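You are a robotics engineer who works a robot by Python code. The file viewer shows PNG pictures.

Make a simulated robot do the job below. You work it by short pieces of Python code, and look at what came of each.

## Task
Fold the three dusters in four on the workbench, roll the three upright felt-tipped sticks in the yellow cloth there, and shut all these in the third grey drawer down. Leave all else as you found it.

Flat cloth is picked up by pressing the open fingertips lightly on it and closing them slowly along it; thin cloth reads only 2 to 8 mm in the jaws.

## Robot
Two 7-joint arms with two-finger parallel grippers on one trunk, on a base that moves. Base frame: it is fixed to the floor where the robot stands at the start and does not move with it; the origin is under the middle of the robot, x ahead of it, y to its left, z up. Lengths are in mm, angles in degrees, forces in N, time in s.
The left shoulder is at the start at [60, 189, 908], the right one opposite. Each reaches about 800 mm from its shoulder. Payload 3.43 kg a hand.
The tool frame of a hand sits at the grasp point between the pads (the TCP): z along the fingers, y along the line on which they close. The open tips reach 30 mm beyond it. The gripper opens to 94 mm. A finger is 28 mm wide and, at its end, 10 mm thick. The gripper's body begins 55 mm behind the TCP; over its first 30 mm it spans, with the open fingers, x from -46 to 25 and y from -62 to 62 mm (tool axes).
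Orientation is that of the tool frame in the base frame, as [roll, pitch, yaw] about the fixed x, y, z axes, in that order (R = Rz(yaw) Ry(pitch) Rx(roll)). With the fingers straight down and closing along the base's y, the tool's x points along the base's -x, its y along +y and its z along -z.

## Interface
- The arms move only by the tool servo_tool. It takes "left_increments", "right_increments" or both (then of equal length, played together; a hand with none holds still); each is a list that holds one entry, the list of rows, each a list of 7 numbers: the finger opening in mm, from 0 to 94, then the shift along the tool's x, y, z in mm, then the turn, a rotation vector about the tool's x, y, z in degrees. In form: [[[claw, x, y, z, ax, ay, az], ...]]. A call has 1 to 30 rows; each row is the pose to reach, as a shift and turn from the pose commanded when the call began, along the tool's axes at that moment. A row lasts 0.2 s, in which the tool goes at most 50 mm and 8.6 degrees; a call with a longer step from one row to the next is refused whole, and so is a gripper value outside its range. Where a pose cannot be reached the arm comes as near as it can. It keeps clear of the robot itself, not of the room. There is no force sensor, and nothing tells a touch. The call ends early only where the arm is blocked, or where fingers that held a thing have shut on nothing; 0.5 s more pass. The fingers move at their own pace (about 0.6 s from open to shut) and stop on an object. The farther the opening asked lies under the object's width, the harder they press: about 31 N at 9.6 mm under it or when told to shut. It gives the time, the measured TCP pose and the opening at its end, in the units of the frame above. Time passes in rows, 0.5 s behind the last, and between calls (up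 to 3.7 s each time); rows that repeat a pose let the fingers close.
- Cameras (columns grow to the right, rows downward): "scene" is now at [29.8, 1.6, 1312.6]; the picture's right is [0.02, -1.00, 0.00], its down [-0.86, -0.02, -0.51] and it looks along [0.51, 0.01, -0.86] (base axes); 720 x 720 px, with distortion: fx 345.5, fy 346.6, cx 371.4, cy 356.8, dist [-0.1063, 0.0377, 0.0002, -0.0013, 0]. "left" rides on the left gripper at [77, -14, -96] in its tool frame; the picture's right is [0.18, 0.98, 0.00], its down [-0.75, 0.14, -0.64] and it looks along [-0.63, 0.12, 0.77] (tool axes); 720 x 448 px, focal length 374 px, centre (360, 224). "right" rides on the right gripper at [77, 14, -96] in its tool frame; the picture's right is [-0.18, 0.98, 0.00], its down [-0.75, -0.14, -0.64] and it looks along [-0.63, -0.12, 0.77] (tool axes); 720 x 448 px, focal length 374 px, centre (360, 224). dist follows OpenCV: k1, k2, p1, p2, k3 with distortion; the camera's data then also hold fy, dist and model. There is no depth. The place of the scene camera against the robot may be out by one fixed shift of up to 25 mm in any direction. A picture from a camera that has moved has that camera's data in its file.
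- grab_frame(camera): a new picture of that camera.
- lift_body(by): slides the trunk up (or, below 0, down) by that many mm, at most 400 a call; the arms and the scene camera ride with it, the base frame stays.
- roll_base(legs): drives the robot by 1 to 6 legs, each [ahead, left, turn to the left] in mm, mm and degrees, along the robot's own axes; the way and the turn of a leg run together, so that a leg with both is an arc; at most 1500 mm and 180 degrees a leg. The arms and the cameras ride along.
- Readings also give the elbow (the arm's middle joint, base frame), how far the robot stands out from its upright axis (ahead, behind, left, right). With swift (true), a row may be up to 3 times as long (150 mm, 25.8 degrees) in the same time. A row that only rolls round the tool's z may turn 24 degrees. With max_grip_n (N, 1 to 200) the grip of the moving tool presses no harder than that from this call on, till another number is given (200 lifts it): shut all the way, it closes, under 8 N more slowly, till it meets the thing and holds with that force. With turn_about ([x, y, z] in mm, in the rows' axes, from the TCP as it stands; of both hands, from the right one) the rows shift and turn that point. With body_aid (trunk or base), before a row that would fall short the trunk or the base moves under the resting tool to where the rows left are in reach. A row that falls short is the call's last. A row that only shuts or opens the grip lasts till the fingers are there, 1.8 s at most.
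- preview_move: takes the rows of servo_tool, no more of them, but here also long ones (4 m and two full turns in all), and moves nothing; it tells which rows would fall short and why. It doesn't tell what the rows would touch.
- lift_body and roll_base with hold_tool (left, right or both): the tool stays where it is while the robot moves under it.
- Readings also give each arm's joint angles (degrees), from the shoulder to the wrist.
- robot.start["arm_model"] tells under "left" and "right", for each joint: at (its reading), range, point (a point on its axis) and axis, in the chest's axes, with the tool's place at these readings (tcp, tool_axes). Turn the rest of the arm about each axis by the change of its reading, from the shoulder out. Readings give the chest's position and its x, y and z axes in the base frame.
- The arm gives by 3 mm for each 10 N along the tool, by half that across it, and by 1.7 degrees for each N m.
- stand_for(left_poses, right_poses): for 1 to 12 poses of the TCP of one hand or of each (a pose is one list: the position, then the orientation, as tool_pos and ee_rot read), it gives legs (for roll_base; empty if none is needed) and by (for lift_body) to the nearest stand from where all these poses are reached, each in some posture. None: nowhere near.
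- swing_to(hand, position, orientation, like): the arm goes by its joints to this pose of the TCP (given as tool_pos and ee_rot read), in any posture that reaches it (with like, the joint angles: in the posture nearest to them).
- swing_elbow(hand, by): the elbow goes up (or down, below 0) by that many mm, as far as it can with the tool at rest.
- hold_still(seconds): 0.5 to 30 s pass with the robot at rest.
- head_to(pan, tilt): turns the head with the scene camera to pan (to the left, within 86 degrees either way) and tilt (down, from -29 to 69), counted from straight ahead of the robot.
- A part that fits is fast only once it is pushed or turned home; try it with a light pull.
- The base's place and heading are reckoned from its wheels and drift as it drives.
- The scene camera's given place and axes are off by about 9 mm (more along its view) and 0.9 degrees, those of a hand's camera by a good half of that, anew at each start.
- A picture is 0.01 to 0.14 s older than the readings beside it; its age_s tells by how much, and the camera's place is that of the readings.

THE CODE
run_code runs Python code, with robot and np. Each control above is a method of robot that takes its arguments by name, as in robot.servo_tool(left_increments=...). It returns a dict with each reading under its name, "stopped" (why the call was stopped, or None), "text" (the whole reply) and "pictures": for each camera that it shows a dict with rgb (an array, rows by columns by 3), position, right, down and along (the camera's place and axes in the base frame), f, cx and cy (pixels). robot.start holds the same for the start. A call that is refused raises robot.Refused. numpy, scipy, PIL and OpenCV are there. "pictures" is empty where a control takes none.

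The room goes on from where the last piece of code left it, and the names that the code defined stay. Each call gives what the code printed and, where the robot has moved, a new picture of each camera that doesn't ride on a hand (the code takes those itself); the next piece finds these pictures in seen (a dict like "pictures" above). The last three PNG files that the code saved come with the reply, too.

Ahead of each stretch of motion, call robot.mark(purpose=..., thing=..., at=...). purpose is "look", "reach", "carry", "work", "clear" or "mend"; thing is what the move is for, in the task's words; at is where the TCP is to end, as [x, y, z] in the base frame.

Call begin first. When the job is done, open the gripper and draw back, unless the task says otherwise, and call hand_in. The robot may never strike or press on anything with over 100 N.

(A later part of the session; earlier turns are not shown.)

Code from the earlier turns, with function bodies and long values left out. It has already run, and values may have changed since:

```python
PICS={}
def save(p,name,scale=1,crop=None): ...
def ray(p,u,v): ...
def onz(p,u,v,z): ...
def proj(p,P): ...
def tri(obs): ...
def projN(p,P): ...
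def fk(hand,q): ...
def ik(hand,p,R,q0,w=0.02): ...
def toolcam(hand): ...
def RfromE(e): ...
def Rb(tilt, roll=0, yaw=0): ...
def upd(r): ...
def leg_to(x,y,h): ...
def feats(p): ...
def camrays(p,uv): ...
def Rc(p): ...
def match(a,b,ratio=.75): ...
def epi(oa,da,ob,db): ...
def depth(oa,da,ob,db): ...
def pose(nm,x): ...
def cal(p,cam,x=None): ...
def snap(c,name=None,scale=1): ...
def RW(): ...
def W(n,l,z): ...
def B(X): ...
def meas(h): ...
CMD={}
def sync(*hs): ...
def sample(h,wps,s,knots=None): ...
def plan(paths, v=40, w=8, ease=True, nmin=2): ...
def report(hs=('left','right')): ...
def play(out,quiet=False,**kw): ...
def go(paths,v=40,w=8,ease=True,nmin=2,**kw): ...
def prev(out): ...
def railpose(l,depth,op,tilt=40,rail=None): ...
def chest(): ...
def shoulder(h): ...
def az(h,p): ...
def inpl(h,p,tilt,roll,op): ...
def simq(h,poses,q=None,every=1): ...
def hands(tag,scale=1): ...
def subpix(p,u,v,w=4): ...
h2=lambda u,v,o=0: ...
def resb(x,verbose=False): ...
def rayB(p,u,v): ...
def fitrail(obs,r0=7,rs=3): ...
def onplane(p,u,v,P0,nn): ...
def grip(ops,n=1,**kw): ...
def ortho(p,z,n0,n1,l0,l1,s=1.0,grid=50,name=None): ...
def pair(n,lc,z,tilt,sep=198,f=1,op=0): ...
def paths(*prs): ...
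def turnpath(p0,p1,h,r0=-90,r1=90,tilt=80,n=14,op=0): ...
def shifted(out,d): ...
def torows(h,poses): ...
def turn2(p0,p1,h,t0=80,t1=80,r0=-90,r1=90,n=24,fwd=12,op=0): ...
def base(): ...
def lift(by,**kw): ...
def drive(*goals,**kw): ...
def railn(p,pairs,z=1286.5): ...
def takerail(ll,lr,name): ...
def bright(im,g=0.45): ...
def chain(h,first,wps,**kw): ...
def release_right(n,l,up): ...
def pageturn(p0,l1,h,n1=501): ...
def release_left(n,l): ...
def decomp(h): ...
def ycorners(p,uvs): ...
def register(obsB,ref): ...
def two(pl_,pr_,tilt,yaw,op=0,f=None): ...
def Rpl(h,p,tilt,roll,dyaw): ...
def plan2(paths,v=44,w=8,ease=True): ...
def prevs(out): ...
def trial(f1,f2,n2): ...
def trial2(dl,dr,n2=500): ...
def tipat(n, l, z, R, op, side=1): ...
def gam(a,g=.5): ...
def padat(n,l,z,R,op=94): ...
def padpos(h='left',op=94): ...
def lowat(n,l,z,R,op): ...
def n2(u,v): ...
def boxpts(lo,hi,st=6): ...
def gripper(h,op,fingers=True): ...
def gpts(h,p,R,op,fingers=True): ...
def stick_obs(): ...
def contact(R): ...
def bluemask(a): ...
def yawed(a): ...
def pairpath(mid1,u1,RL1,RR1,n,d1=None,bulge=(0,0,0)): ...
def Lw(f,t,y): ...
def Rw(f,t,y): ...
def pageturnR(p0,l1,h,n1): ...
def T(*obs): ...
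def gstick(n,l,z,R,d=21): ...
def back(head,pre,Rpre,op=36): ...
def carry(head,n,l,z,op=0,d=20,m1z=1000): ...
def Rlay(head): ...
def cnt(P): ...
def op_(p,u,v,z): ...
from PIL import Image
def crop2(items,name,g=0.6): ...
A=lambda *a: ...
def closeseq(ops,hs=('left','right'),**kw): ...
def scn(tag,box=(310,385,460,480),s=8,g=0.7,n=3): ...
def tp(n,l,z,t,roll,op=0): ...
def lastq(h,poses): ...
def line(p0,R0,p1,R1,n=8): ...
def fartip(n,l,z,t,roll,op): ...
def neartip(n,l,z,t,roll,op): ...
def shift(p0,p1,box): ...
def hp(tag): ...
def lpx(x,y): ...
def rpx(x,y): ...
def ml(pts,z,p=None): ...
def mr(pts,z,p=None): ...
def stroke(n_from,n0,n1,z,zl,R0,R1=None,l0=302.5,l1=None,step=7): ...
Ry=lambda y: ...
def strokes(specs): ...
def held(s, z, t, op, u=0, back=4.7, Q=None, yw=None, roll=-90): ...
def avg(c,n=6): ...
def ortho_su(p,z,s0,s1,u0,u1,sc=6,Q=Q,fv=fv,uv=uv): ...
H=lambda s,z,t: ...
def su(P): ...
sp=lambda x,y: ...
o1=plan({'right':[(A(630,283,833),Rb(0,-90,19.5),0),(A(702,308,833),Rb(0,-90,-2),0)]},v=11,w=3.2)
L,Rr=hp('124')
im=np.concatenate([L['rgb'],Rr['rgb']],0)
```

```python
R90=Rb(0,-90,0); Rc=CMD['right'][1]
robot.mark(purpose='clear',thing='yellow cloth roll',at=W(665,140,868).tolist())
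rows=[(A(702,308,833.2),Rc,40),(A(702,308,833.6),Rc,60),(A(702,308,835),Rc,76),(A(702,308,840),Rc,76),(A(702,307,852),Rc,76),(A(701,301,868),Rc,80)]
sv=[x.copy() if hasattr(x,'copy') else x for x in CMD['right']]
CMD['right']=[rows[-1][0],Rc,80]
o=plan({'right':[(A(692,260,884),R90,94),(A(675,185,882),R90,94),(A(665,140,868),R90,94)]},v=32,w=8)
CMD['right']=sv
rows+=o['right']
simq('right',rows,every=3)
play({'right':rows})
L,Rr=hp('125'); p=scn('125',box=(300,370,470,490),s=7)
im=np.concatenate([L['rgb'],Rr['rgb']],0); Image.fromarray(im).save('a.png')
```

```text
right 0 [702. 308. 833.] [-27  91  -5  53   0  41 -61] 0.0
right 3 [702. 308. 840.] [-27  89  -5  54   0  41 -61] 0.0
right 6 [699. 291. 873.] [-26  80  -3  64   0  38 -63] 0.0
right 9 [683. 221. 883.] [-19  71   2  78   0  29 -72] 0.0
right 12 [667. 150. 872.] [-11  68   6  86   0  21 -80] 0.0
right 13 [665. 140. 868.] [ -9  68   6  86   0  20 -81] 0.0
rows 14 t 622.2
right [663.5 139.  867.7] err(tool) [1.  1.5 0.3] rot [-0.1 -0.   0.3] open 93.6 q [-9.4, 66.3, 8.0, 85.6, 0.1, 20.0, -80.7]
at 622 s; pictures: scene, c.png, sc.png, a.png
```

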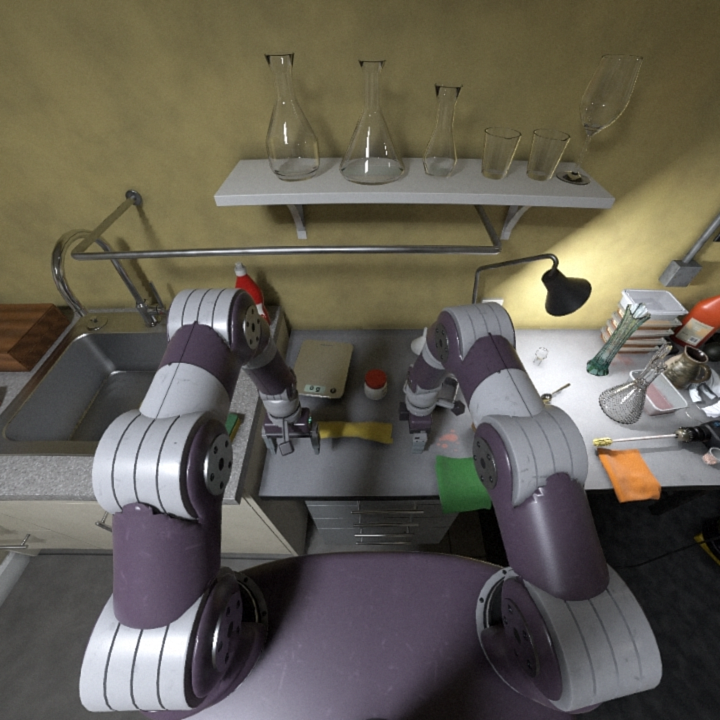

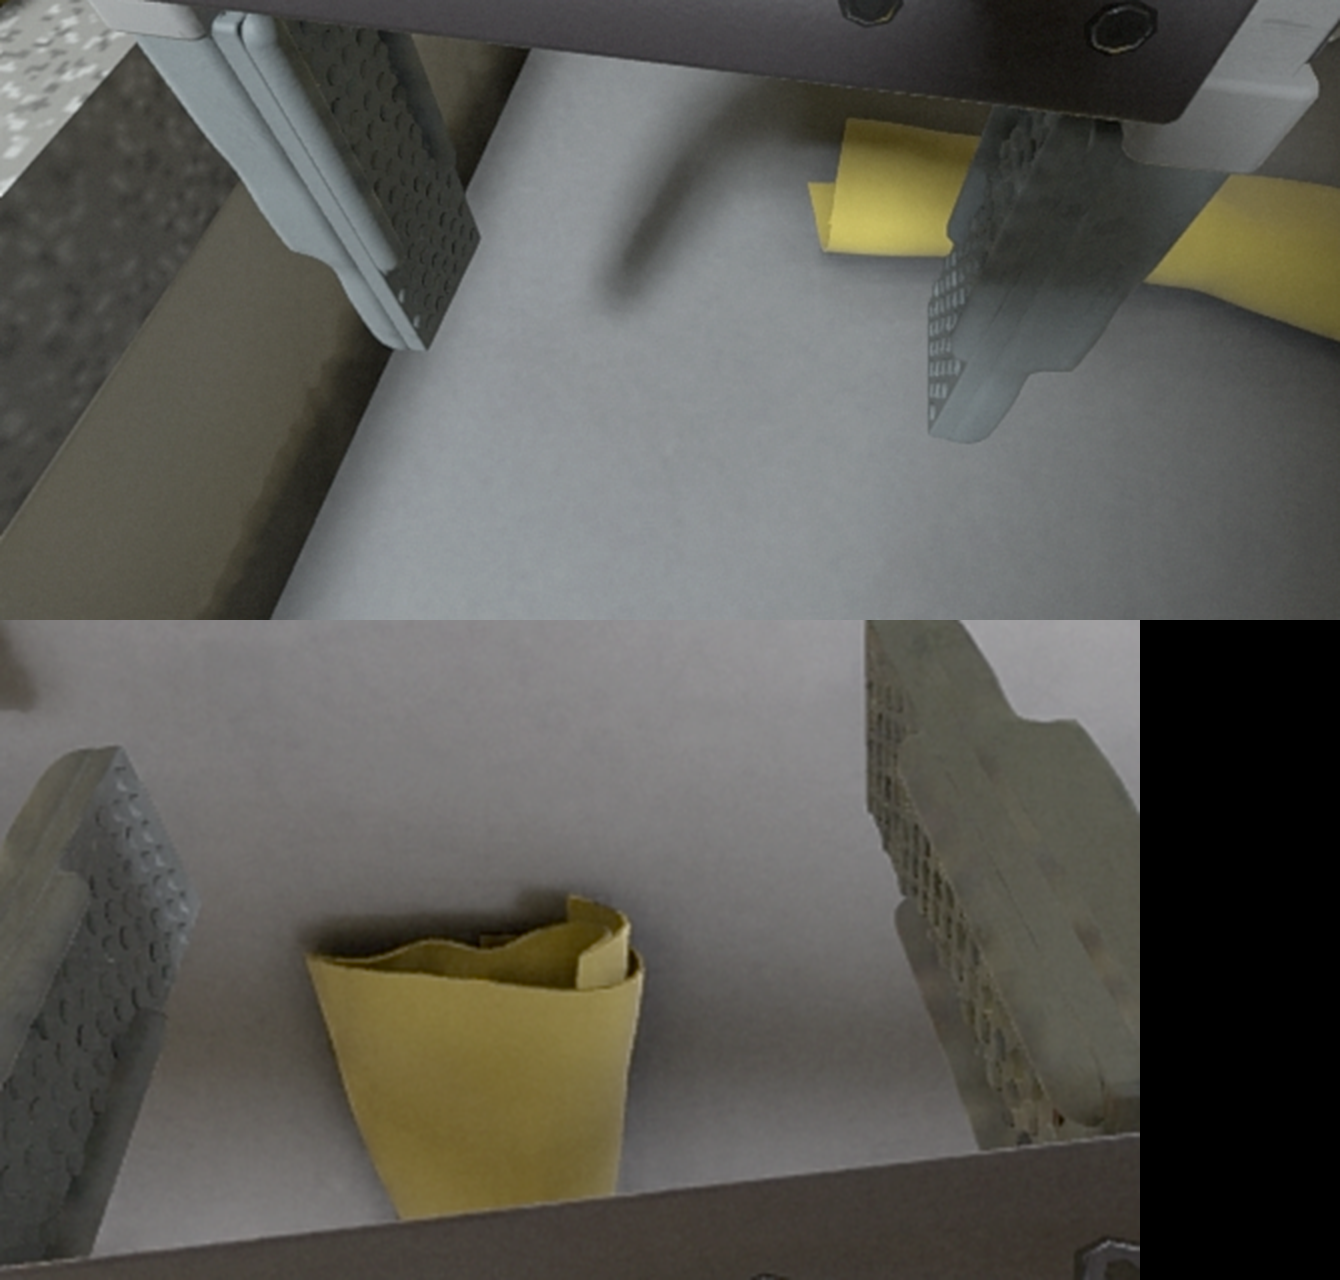

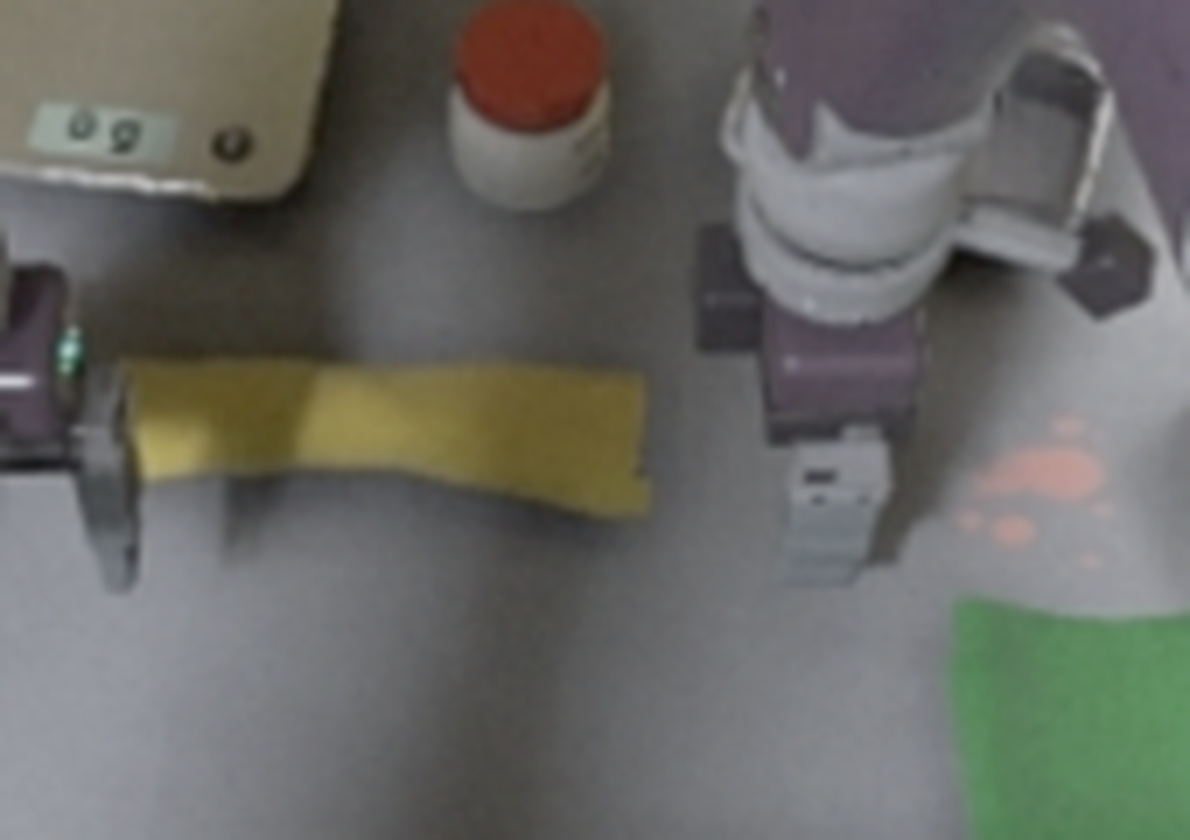

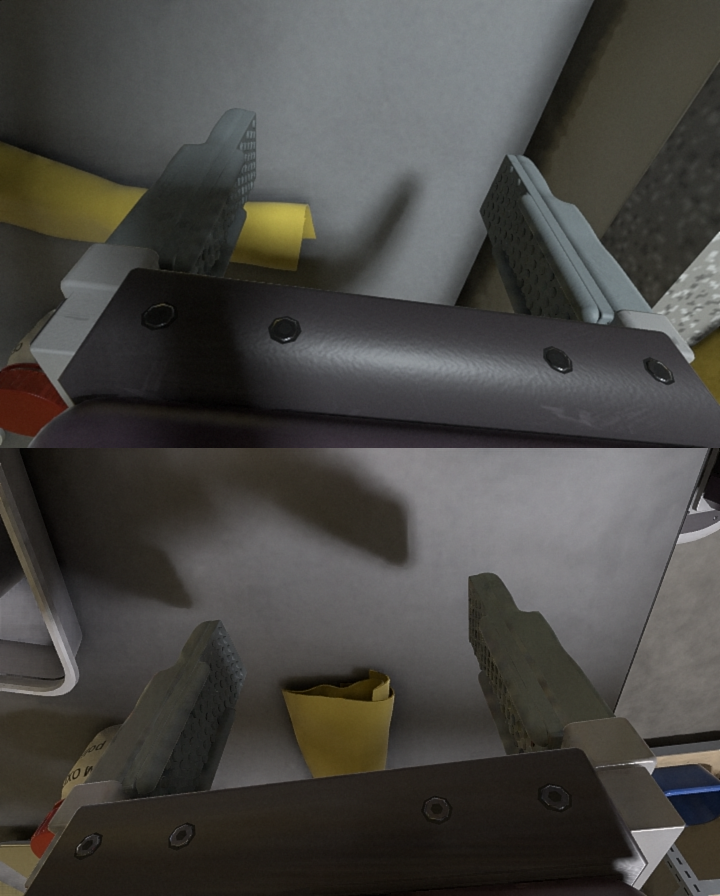

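```python
print(np.round(mr([(305,955),(640,965),(570,897),(480,937),(398,1218),(615,1195)],812)))
print(np.round(mr([(305,955),(640,965),(570,897),(480,937),(398,1218),(615,1195)],805)))
print(np.round(mr([(305,955),(640,965),(570,897),(480,937),(398,1218),(615,1195)],822)))
print(np.round(ml([(848,120),(828,252),(810,185),(950,255),(1150,283),(1339,340),(1230,176),(1339,187)],815)))
im=ortho(p,815,560,820,150,470,s=3.5,grid=20); Image.fromarray(gam(im,0.7)).save('o.png')
crop2([(Rr,(270,205,410,335),8)],'c.png',0.6)
print(list(PICS.keys()))
```

```text
[[713. 192. 812.]
 [652. 207. 812.]
 [662. 188. 812.]
 [680. 194. 812.]
 [719. 278. 812.]
 [667. 279. 812.]]
[[716. 198. 805.]
 [652. 214. 805.]
 [662. 194. 805.]
 [681. 200. 805.]
 [722. 288. 805.]
 [668. 290. 805.]]
[[708. 183. 822.]
 [651. 197. 822.]
 [660. 179. 822.]
 [677. 185. 822.]
 [714. 264. 822.]
 [666. 265. 822.]]
[[718. 404. 815.]
 [664. 406. 815.]
 [688. 414. 815.]
 [669. 369. 815.]
 [670. 310. 815.]
 [660. 260. 815.]
 [716. 279. 815.]
 [718. 244. 815.]]
['s0', 's1', 's2', 's3', 's4', 'l0', 'r0', 's5', 's6', 'l1', 'r1', 's7', 'l2', 'r2', 'l3', 'r3', 's8', 'l4', 'r4', 's9', 'l5', 'r5', 'l6', 'r6', 'l7', 'r7', 's10', 'l8', 'r8', 's11', 's12', 'l9', 'r9', 's13', 'l10', 'r10', 's14', 'l11', 'r11', 's15', 'l12', 'r12', 's16', 'l13', 'r13', 's17', 's18', 'l14', 'r14', 's19', 'l15', 'r15', 'l16', 'r16', 's20', 'l17', 'r17', 's21', 'l18', 'r18', 's22', 'l19', 'r19', 's23', 'l20', 'r20', 's24', 'l21', 'r21', 's25', 'l22', 'r22', 's26', 'l23', 'r23', 's27', 'l24', 'r24', 's28', 'l25', 'r25', 's29', 'l26', 'r26', 's30', 'l27', 'r27', 's31', 's32', 'l28', 'r28', 's33', 'l29', 'r29', 'l30', 'r30', 'l31', 'r31', 'l32', 'r32', 'l33', 'r33', 's34', 'l34', 'r34', 's35', 'l35', 'r35', 's36', 'l36', 'r36', 's37', 'l37', 'r37',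 's38', 'l38', 'r38', 'l39', 'r39', 's39', 'l40', 'r40', 's40', 'l41', 'r41', 'l42', 'r42', 's41', 's42', 'l43', 'r43', 'l44', 'r44', 's43', 'l45', 'r45', 's44', 'l46', 'r46', 's45', 'l47', 'r47', 's46', 'r48', 's47', 'r49', 's48', 'l50', 'r50', 'l51', 'r51', 'l52', 'r52', 's49', 'l53', 'r53', 'l54', 'r54', 's50', 's51', 'l55', 'r55', 'l56', 'r56', 'l57', 'r57', 's52', 's53', 'l58', 'r58', 's54', 's55', 'l59', 'r59', 's56', 'r60', 'r61', 's57', 'r62', 'r63', 's58', 'r64', 's59', 'l64', 'r65', 'r66', 'r67', 'r68', 's60', 'r69', 'r70', 's61', 'l71', 'r72', 's62', 'r73', 's63', 'r74', 'r75', 'r76', 's64', 'r77', 's65', 'r78', 'r79', 'r80', 's66', 'l81', 'r81', 's67', 'l82', 'r82', 's82', 'l83', 'r83', 'l84', 'r84', 'l85', 'r85', 'l86', 'r86', 'l87', 'r87', 'l88', 'l89', 'r89', 'r90', 'r91', 'l92', 'r92', 'l93', 'r93', 'l94', 'r94', 's94', 'l95', 'r95', 's95', 'l96', 'r96', 's96', 'l97', 'r97', 's97', 'l98', 'r98', 's98', 'l99', 'r99', 's99', 'l100', 'r100', 's100', 'l101', 'r101', 'l102', 'r102', 'l103', 'r103', 'l104', 'r104', 'l105', 'r105', 'l106', 'r106', 's106', 'l107', 'r107', 'l108', 'r108', 'l109', 'r109', 'l110', 'r110', 'l111', 'r111', 's111', 'l112', 'r112', 's112', 'l113', 'r113', 's113', 'l114', 'r114', 's114', 'l115', 'r115', 'l116', 'r116', 'l117', 'r117', 's117', 'l118', 'r118', 's118', 'l119', 'r119', 's119', 'l120', 'r120', 's120', 'l121', 'r121', 'l122', 'r122', 's122', 'l123', 'r123', 's123', 'l124', 'r124', 's124', 'l125', 'r125', 's125']
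at 622 s; pictures: o.png, c.png
```

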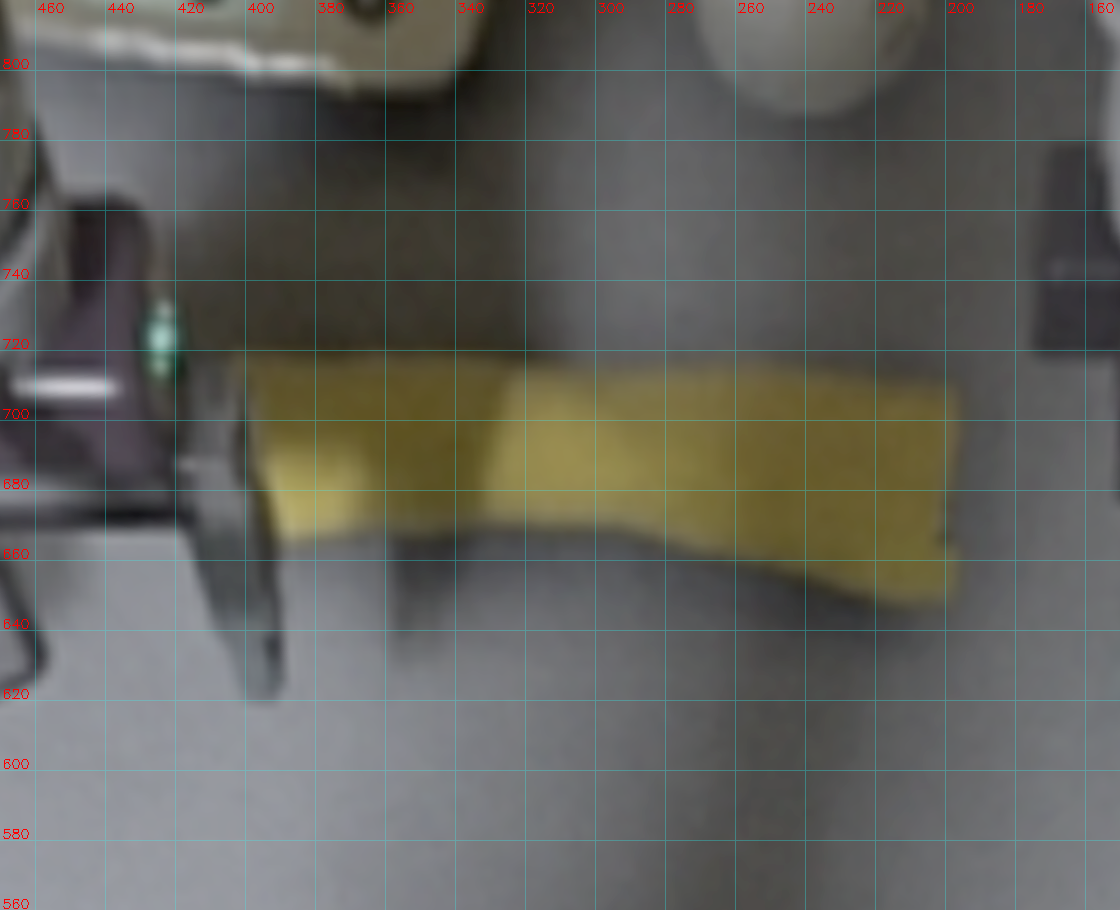

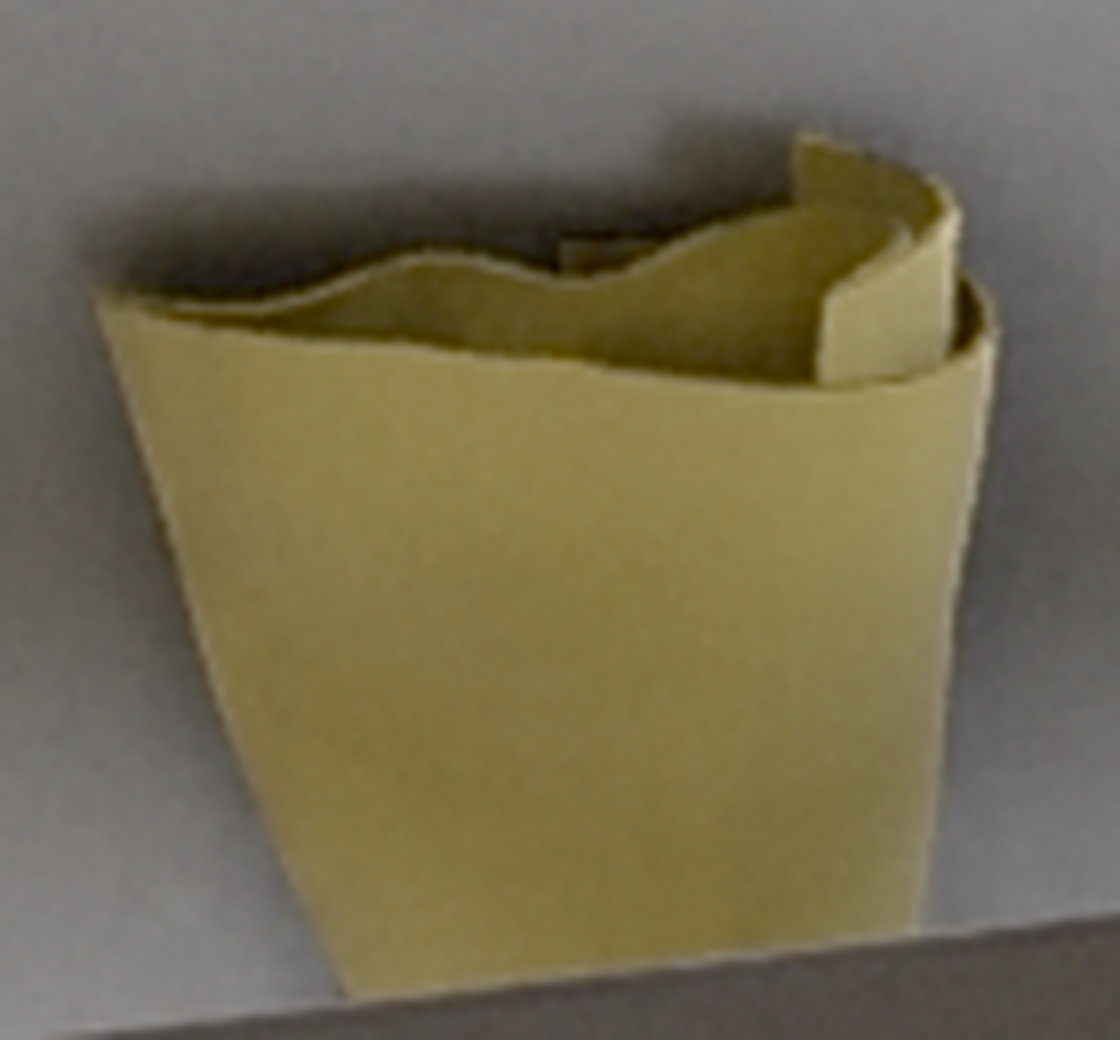

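```python
ims=[gam(PICS[k]['rgb'],0.75) for k in ['l81','r81','l84','r84','l88','r89']]
o=np.concatenate([np.concatenate(ims[i:i+2],1) for i in (0,2,4)],0); Image.fromarray(o).save('a.png')
im=ortho(PICS['s66'],806,480,820,150,470,s=3,grid=20); Image.fromarray(gam(im,0.7)).save('o.png')
```

```text
at 622 s; pictures: a.png, o.png
```

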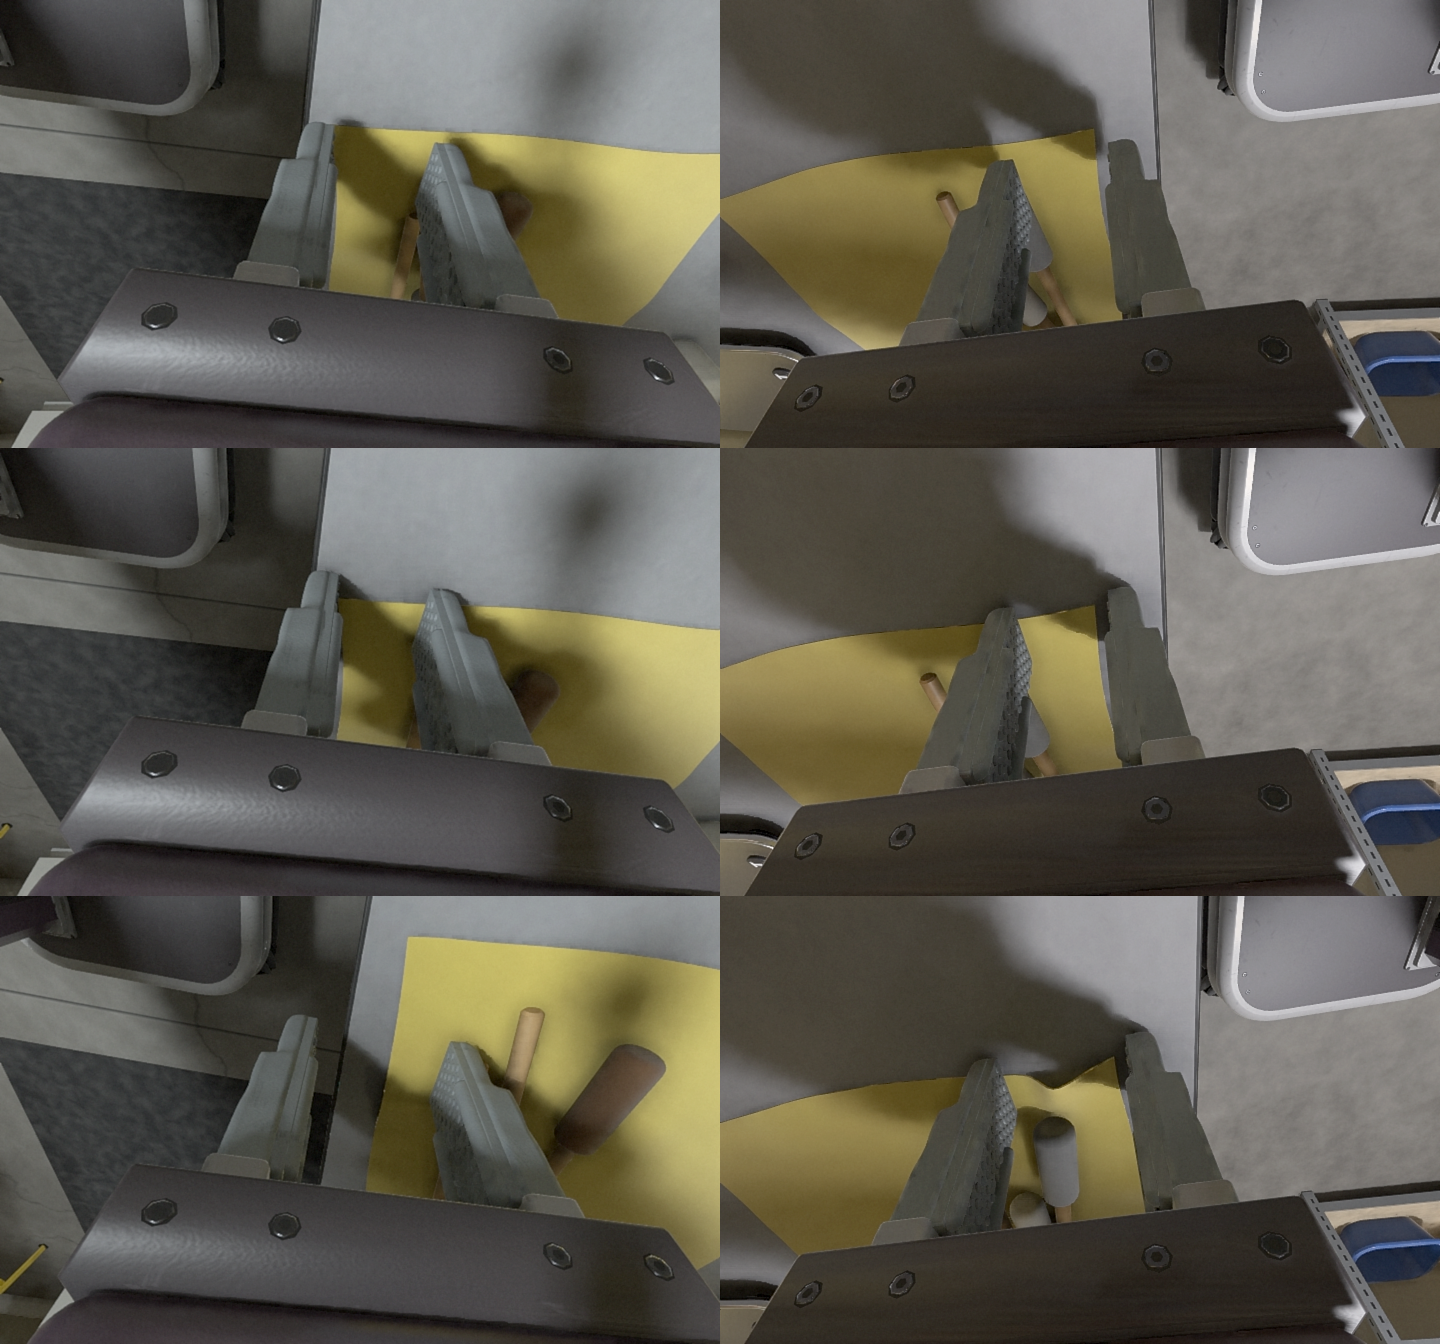

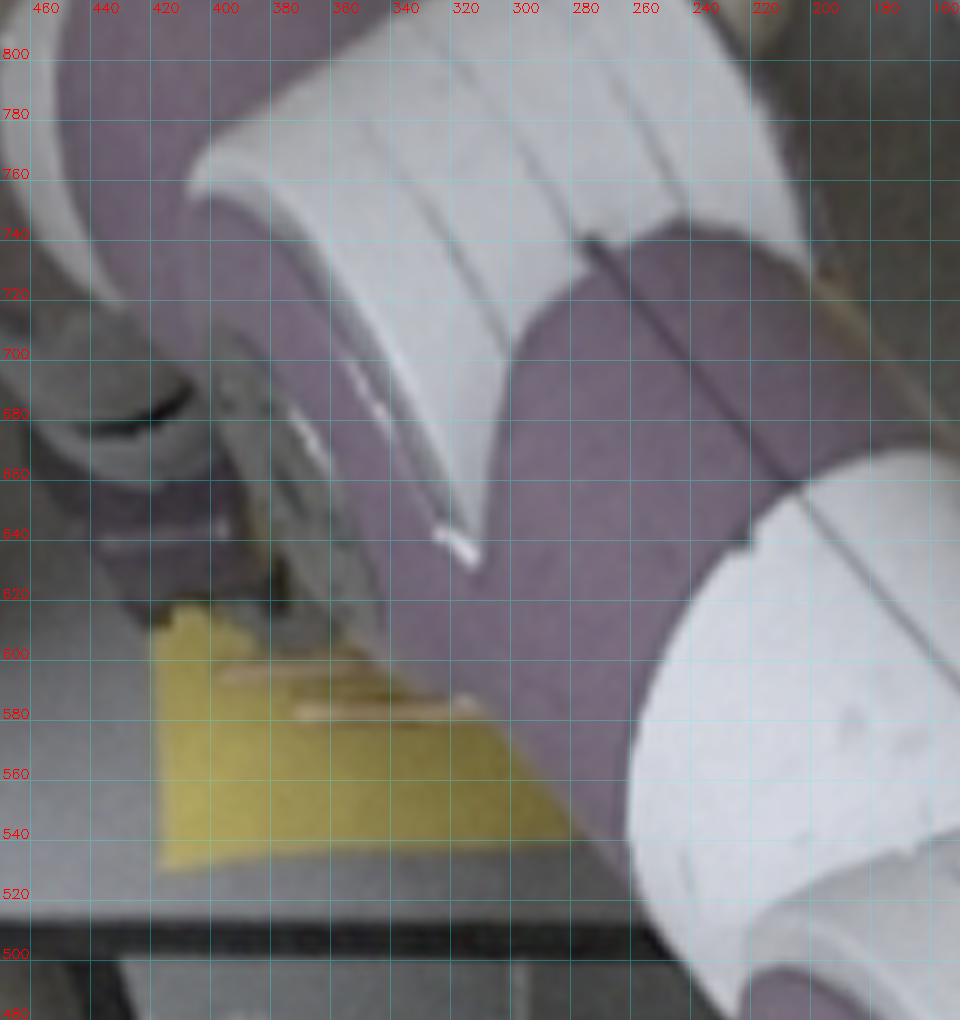

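```python
robot.mark(purpose='reach',thing='yellow cloth roll',at=W(707,303,862).tolist())
o=plan({'left':[(A(665,360,893),Rb(-2,0,1),94),(A(700,312,875),Ry(3),94),(A(707,303,862),Ry(3),94)]},v=30,w=8)
simq('left',o['left'],every=3)
play(o)
L,Rr=hp('126'); p=scn('126',box=(300,370,470,490),s=7)
```

```text
left 0 [612. 424. 905.] [-3 50 23 90  1 22  3] 0.0
left 3 [660. 366. 894.] [-10  58  19  79   1  27  11] 0.0
left 6 [703. 308. 871.] [-16  70  13  65   0  33  20] 0.0
left 7 [707. 303. 862.] [-17  72  12  62   0  34  20] 0.0
rows 8 t 624.2
left [706.5 304.8 863.6] err(tool) [ 0.4  1.9 -1.6] rot [-0.1  0.3  0. ] open 91.6 q [-16.7, 71.2, 12.7, 62.5, 0.0, 33.7, 20.0]
at 624 s; pictures: scene, c.png, sc.png
```

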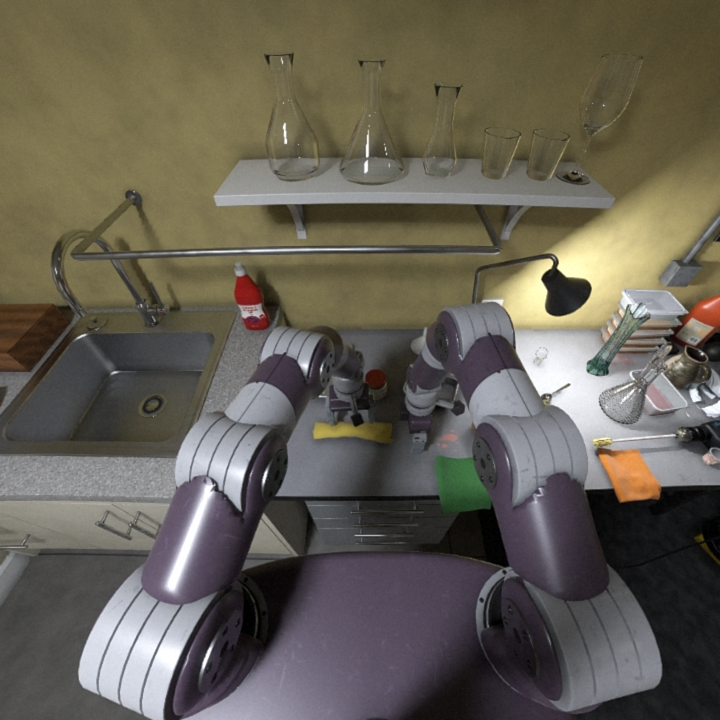

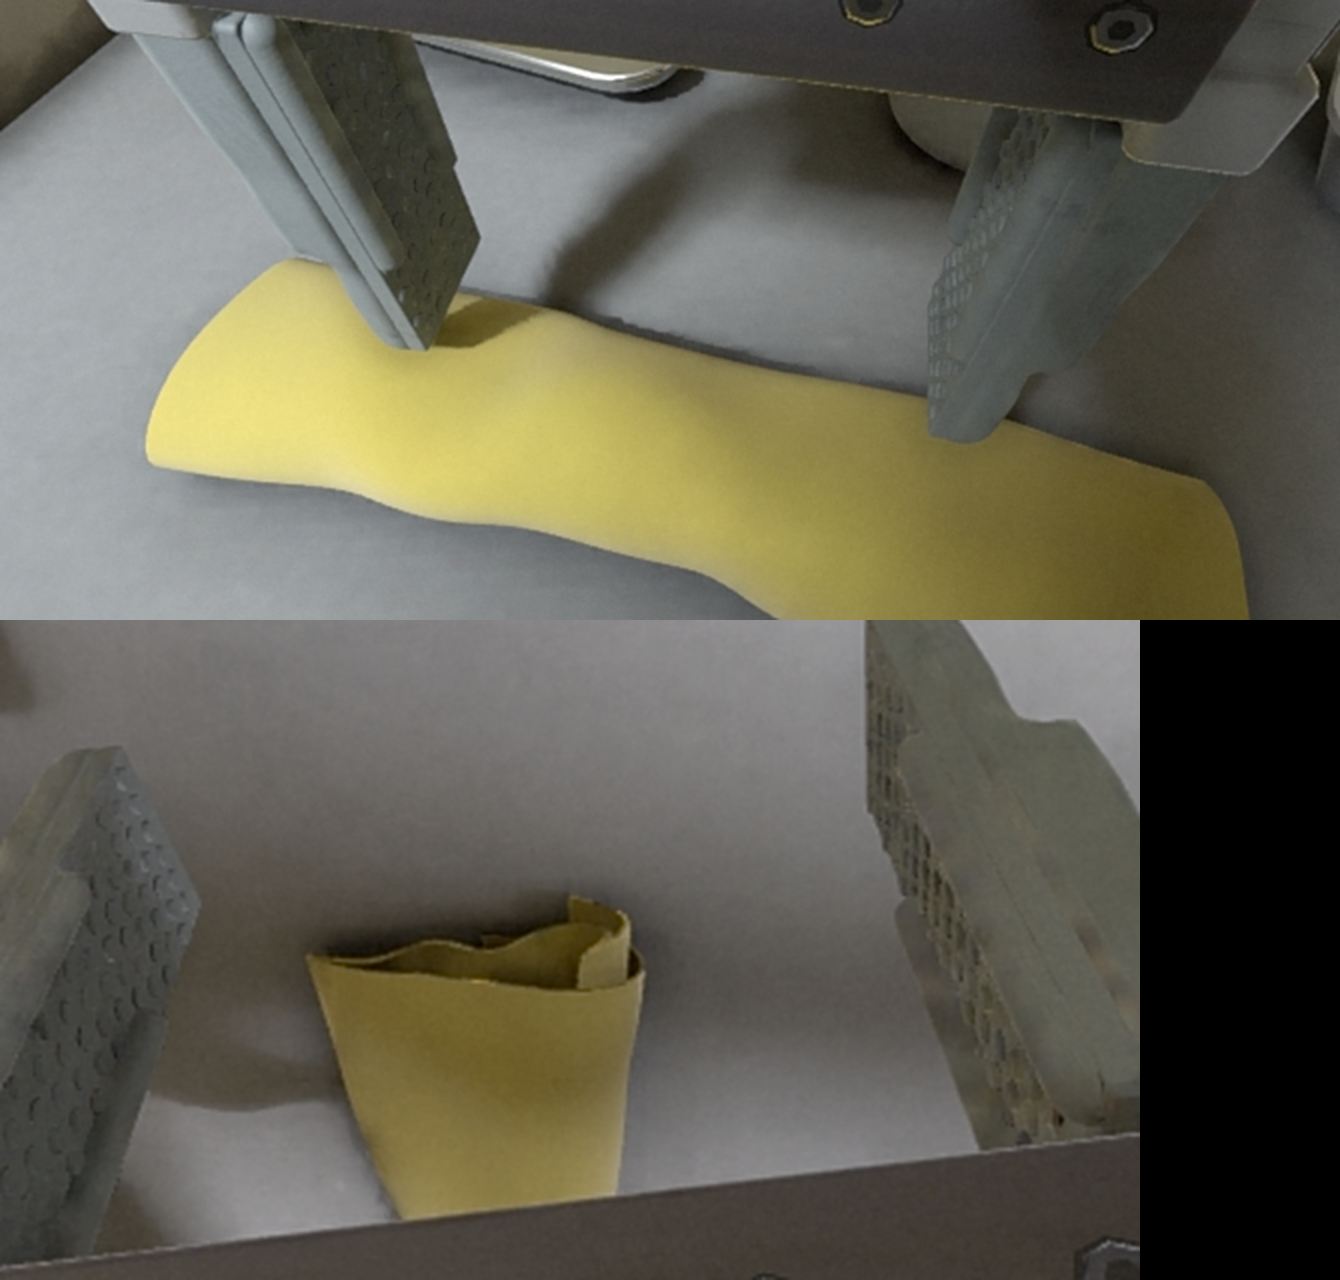

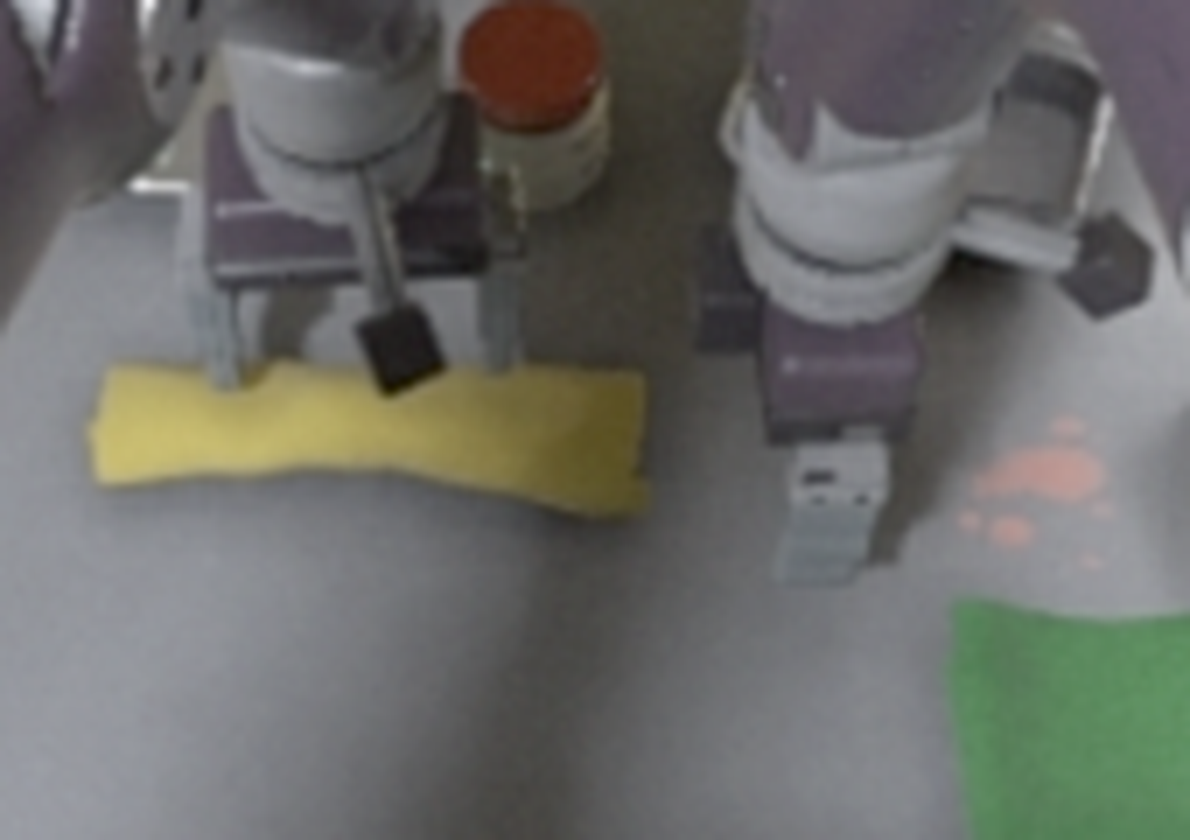

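```python
robot.mark(purpose='work',thing='yellow cloth roll (roll it back to tighten)',at=W(701,303,846.5).tolist())
rows=[(A(704,303,856),Ry(3),94),(A(702,303,850),Ry(3),94),(A(701,303,846.5),Ry(3),94)]
play({'left':rows})
L,Rr=hp('127')
```

```text
rows 3 t 625.1
left [701.7 304.5 849.5] err(tool) [-0.8  1.5 -3. ] rot [-0.2  0.2 -0.1] open 91.6 q [-16.9, 72.8, 13.3, 61.9, -0.2, 32.2, 20.4]
at 625 s; pictures: scene, c.png
```

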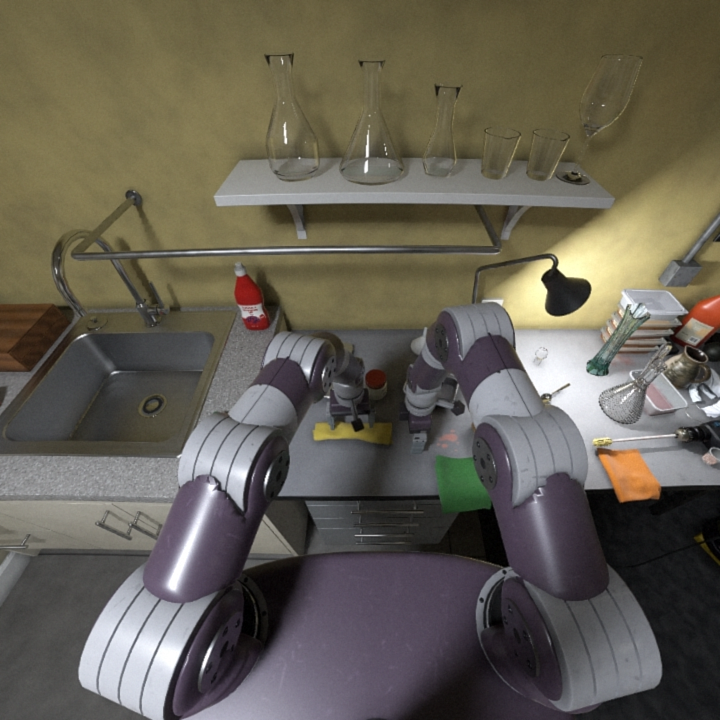

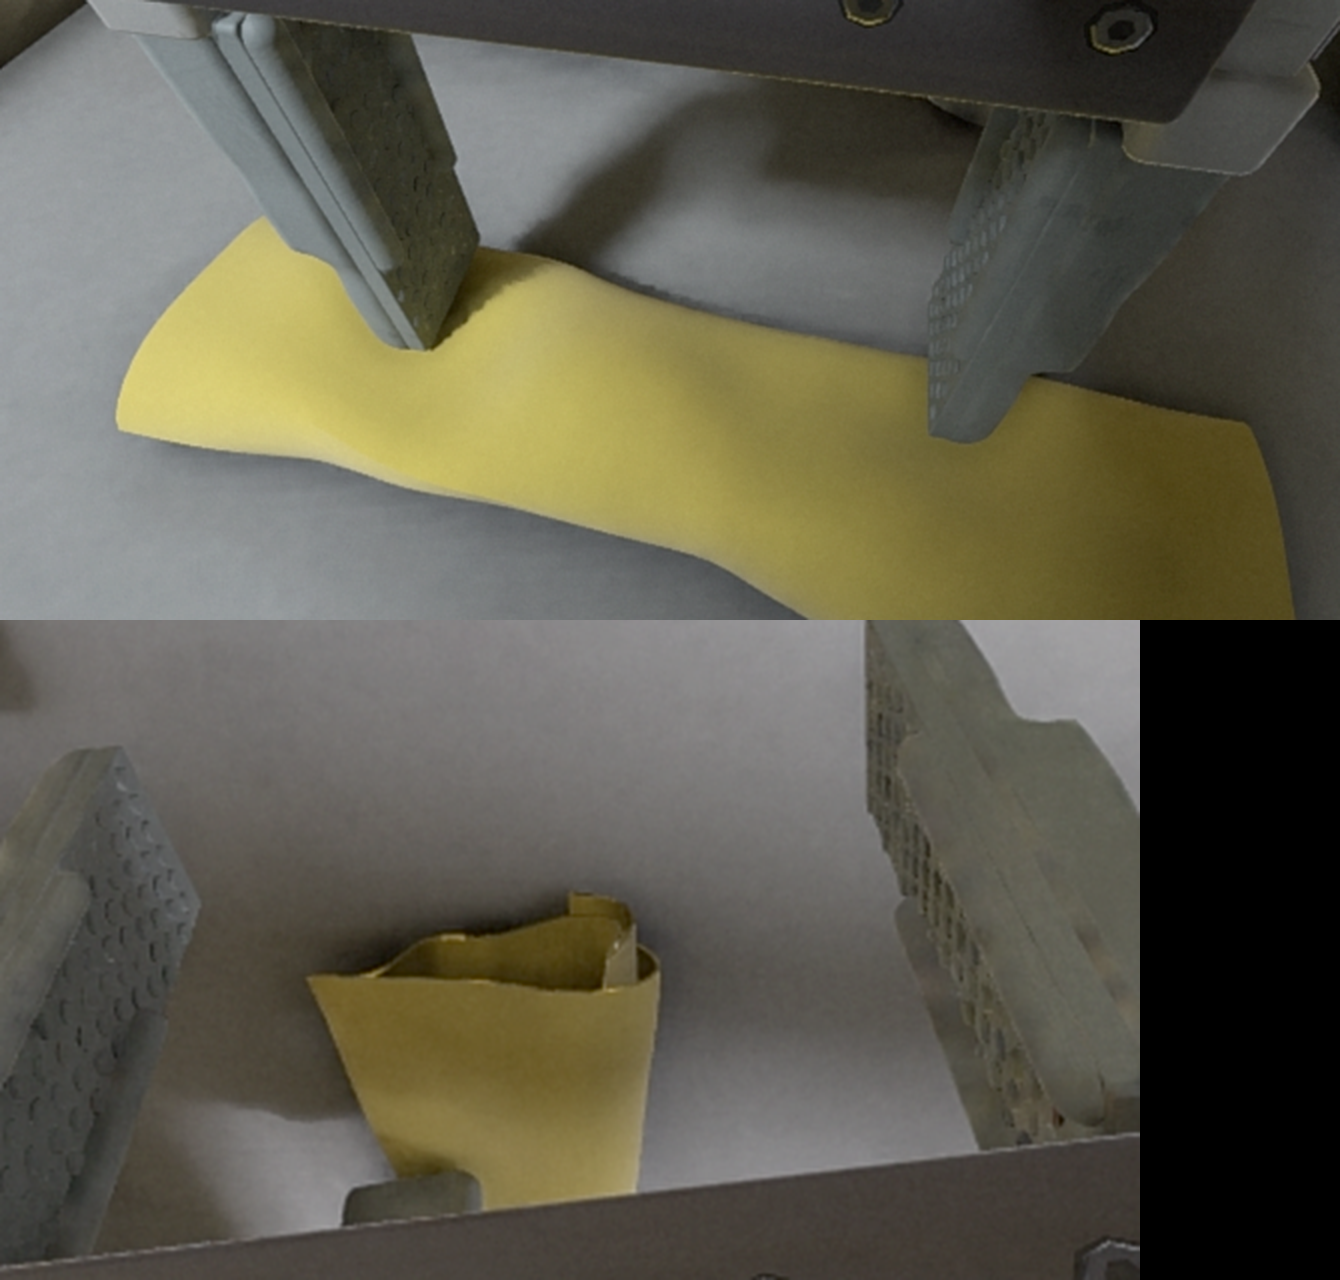

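```python
robot.mark(purpose='work',thing='yellow cloth roll (roll it back to tighten)',at=W(669,303,846).tolist())
rows=[(A(n,303,846),Ry(3),94) for n in (696,689,682,675,669)]
play({'left':rows})
L,Rr=hp('128')
```

```text
rows 5 t 626.6
left [669.3 304.4 848.9] err(tool) [-0.4  1.4 -2.9] rot [ 0.5 -0.  -0.1] open 91.6 q [-17.9, 66.8, 18.0, 69.9, 0.9, 24.9, 20.4]
at 628 s; pictures: scene, c.png
```

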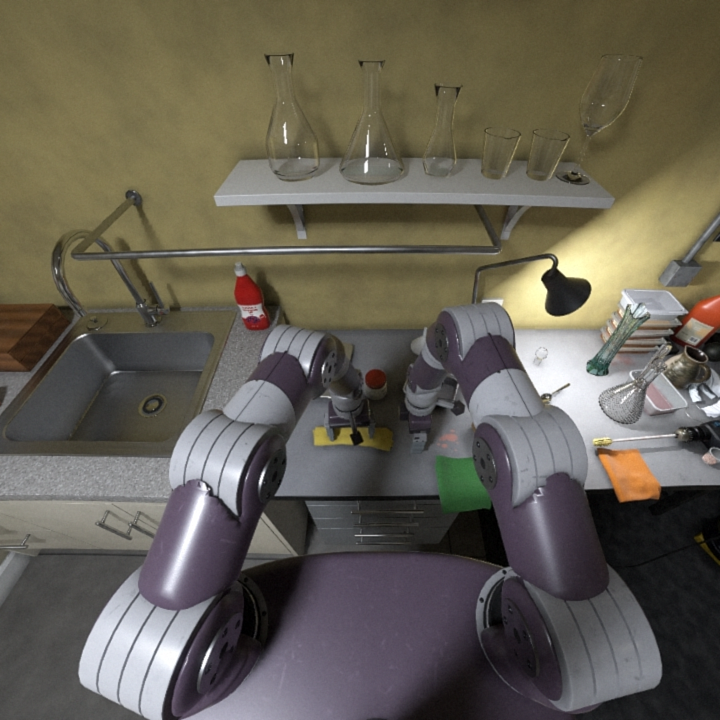

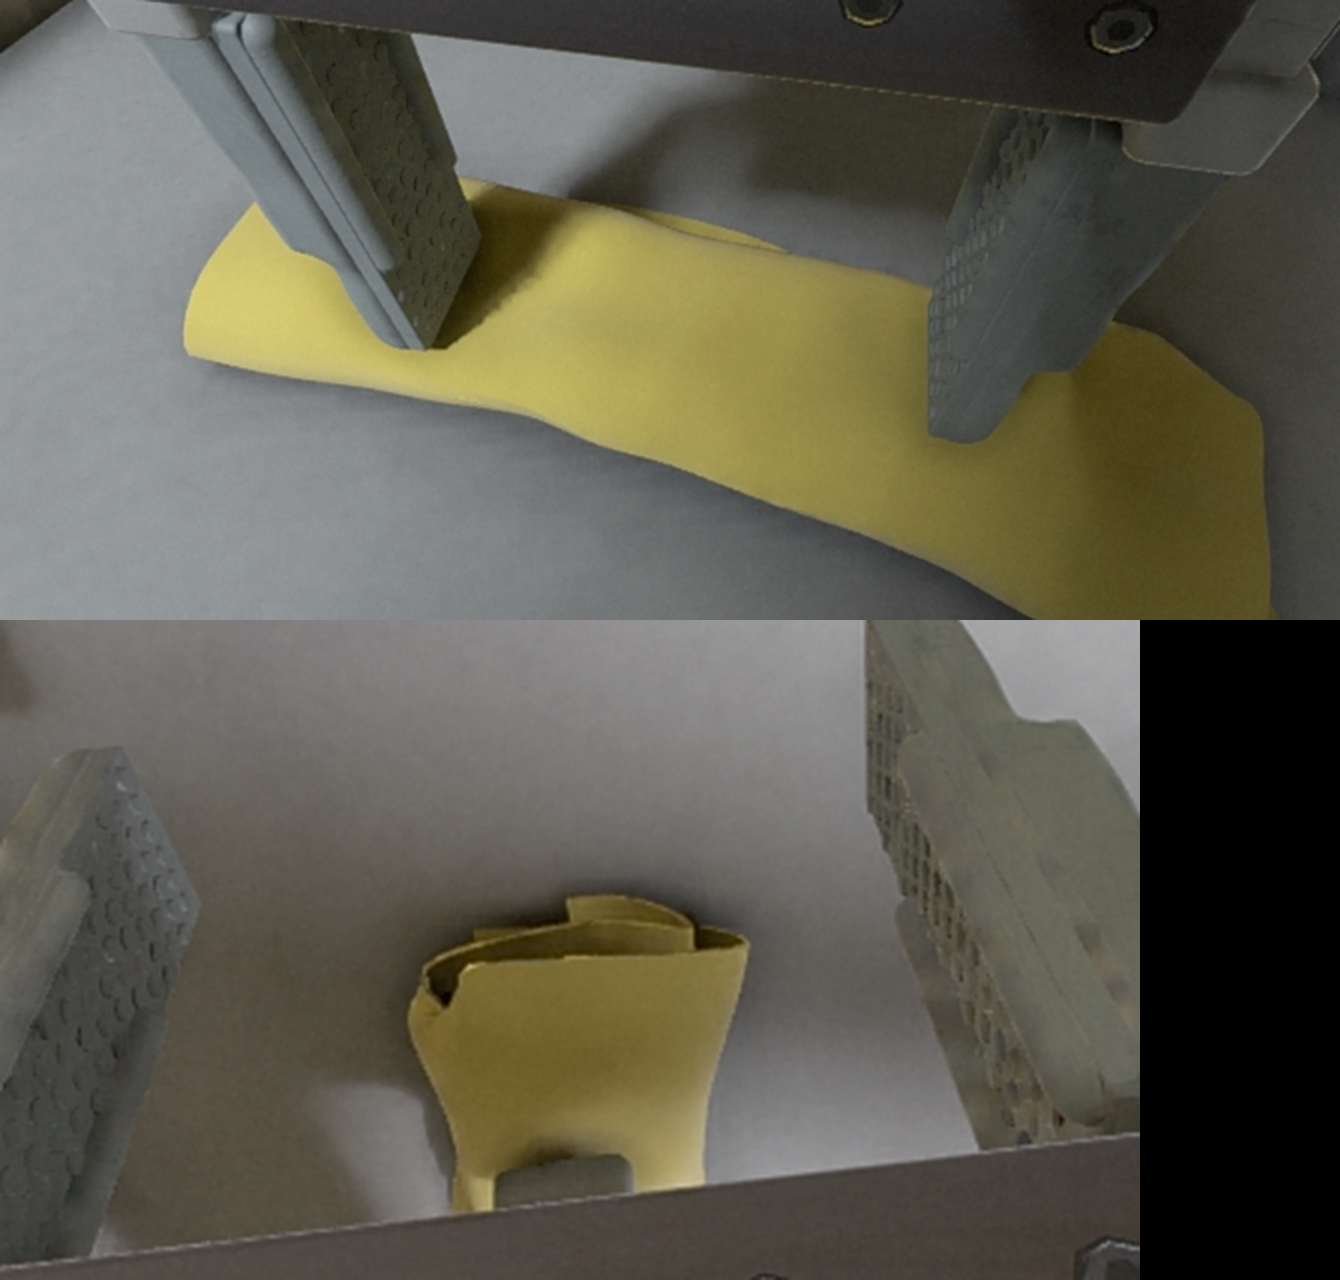

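```python
print(np.round(ml([(190,355),(400,392),(530,415),(660,462),(930,562)],810)))
print(np.round(ml([(470,178),(610,208),(700,238),(925,290),(1150,335)],818)))
print(np.round(ml([(640,208),(785,249)],805)))
print(np.round(mr([(412,1010),(748,940),(455,1170),(703,1170)],813)))
def stroke2(n0,n1,z,y0,y1=None,l=303,zl=9.5,step=8,h='left'):
    y1=y0 if y1 is None else y1
    pc,Rc=CMD[h][0],CMD[h][1]; nf=pc[0]; sg=np.sign(n1-n0); R0=Ry(y0); rows=[]
    zt=z+zl
    if pc[2]<zt-2: rows.append((A(nf,pc[1],zt-1),Rc,94))
    rows+=[(A(0.55*nf+0.45*n0,(pc[1]+l)/2,zt+1),line(A(0,0,0),Rc,A(0,0,0),R0,2)[0][1],94),(A(n0,l,zt),R0,94),(A(n0-0.5*sg,l,z+1.5),R0,94),(A(n0,l,z),R0,94)]
    k=int(np.ceil(abs(n1-n0)/step))
    for i in range(1,k+1):
        t=i/k; rows.append((A(n0+(n1-n0)*t,l,z),Ry(y0+(y1-y0)*t),94))
    return {h:rows}
robot.mark(purpose='work',thing='yellow cloth roll (roll it back to tighten)',at=W(649,303,846).tolist())
play(stroke2(685,649,846,3))
L,Rr=hp('129')
```

```text
[[646. 404. 810.]
 [648. 359. 810.]
 [650. 332. 810.]
 [647. 305. 810.]
 [641. 254. 810.]]
[[698. 365. 818.]
 [698. 331. 818.]
 [694. 309. 818.]
 [693. 260. 818.]
 [693. 215. 818.]]
[[710. 328. 805.]
 [706. 291. 805.]]
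[[697. 209. 813.]
 [631. 204. 813.]
 [701. 261. 813.]
 [646. 272. 813.]]
rows 10 t 631.3
left [648.9 304.3 848.8] err(tool) [-0.   1.3 -2.8] rot [0.5 0.  0. ] open 91.6 q [-18.7, 63.6, 20.8, 74.2, 1.1, 21.0, 21.0]
at 631 s; pictures: scene, c.png
```

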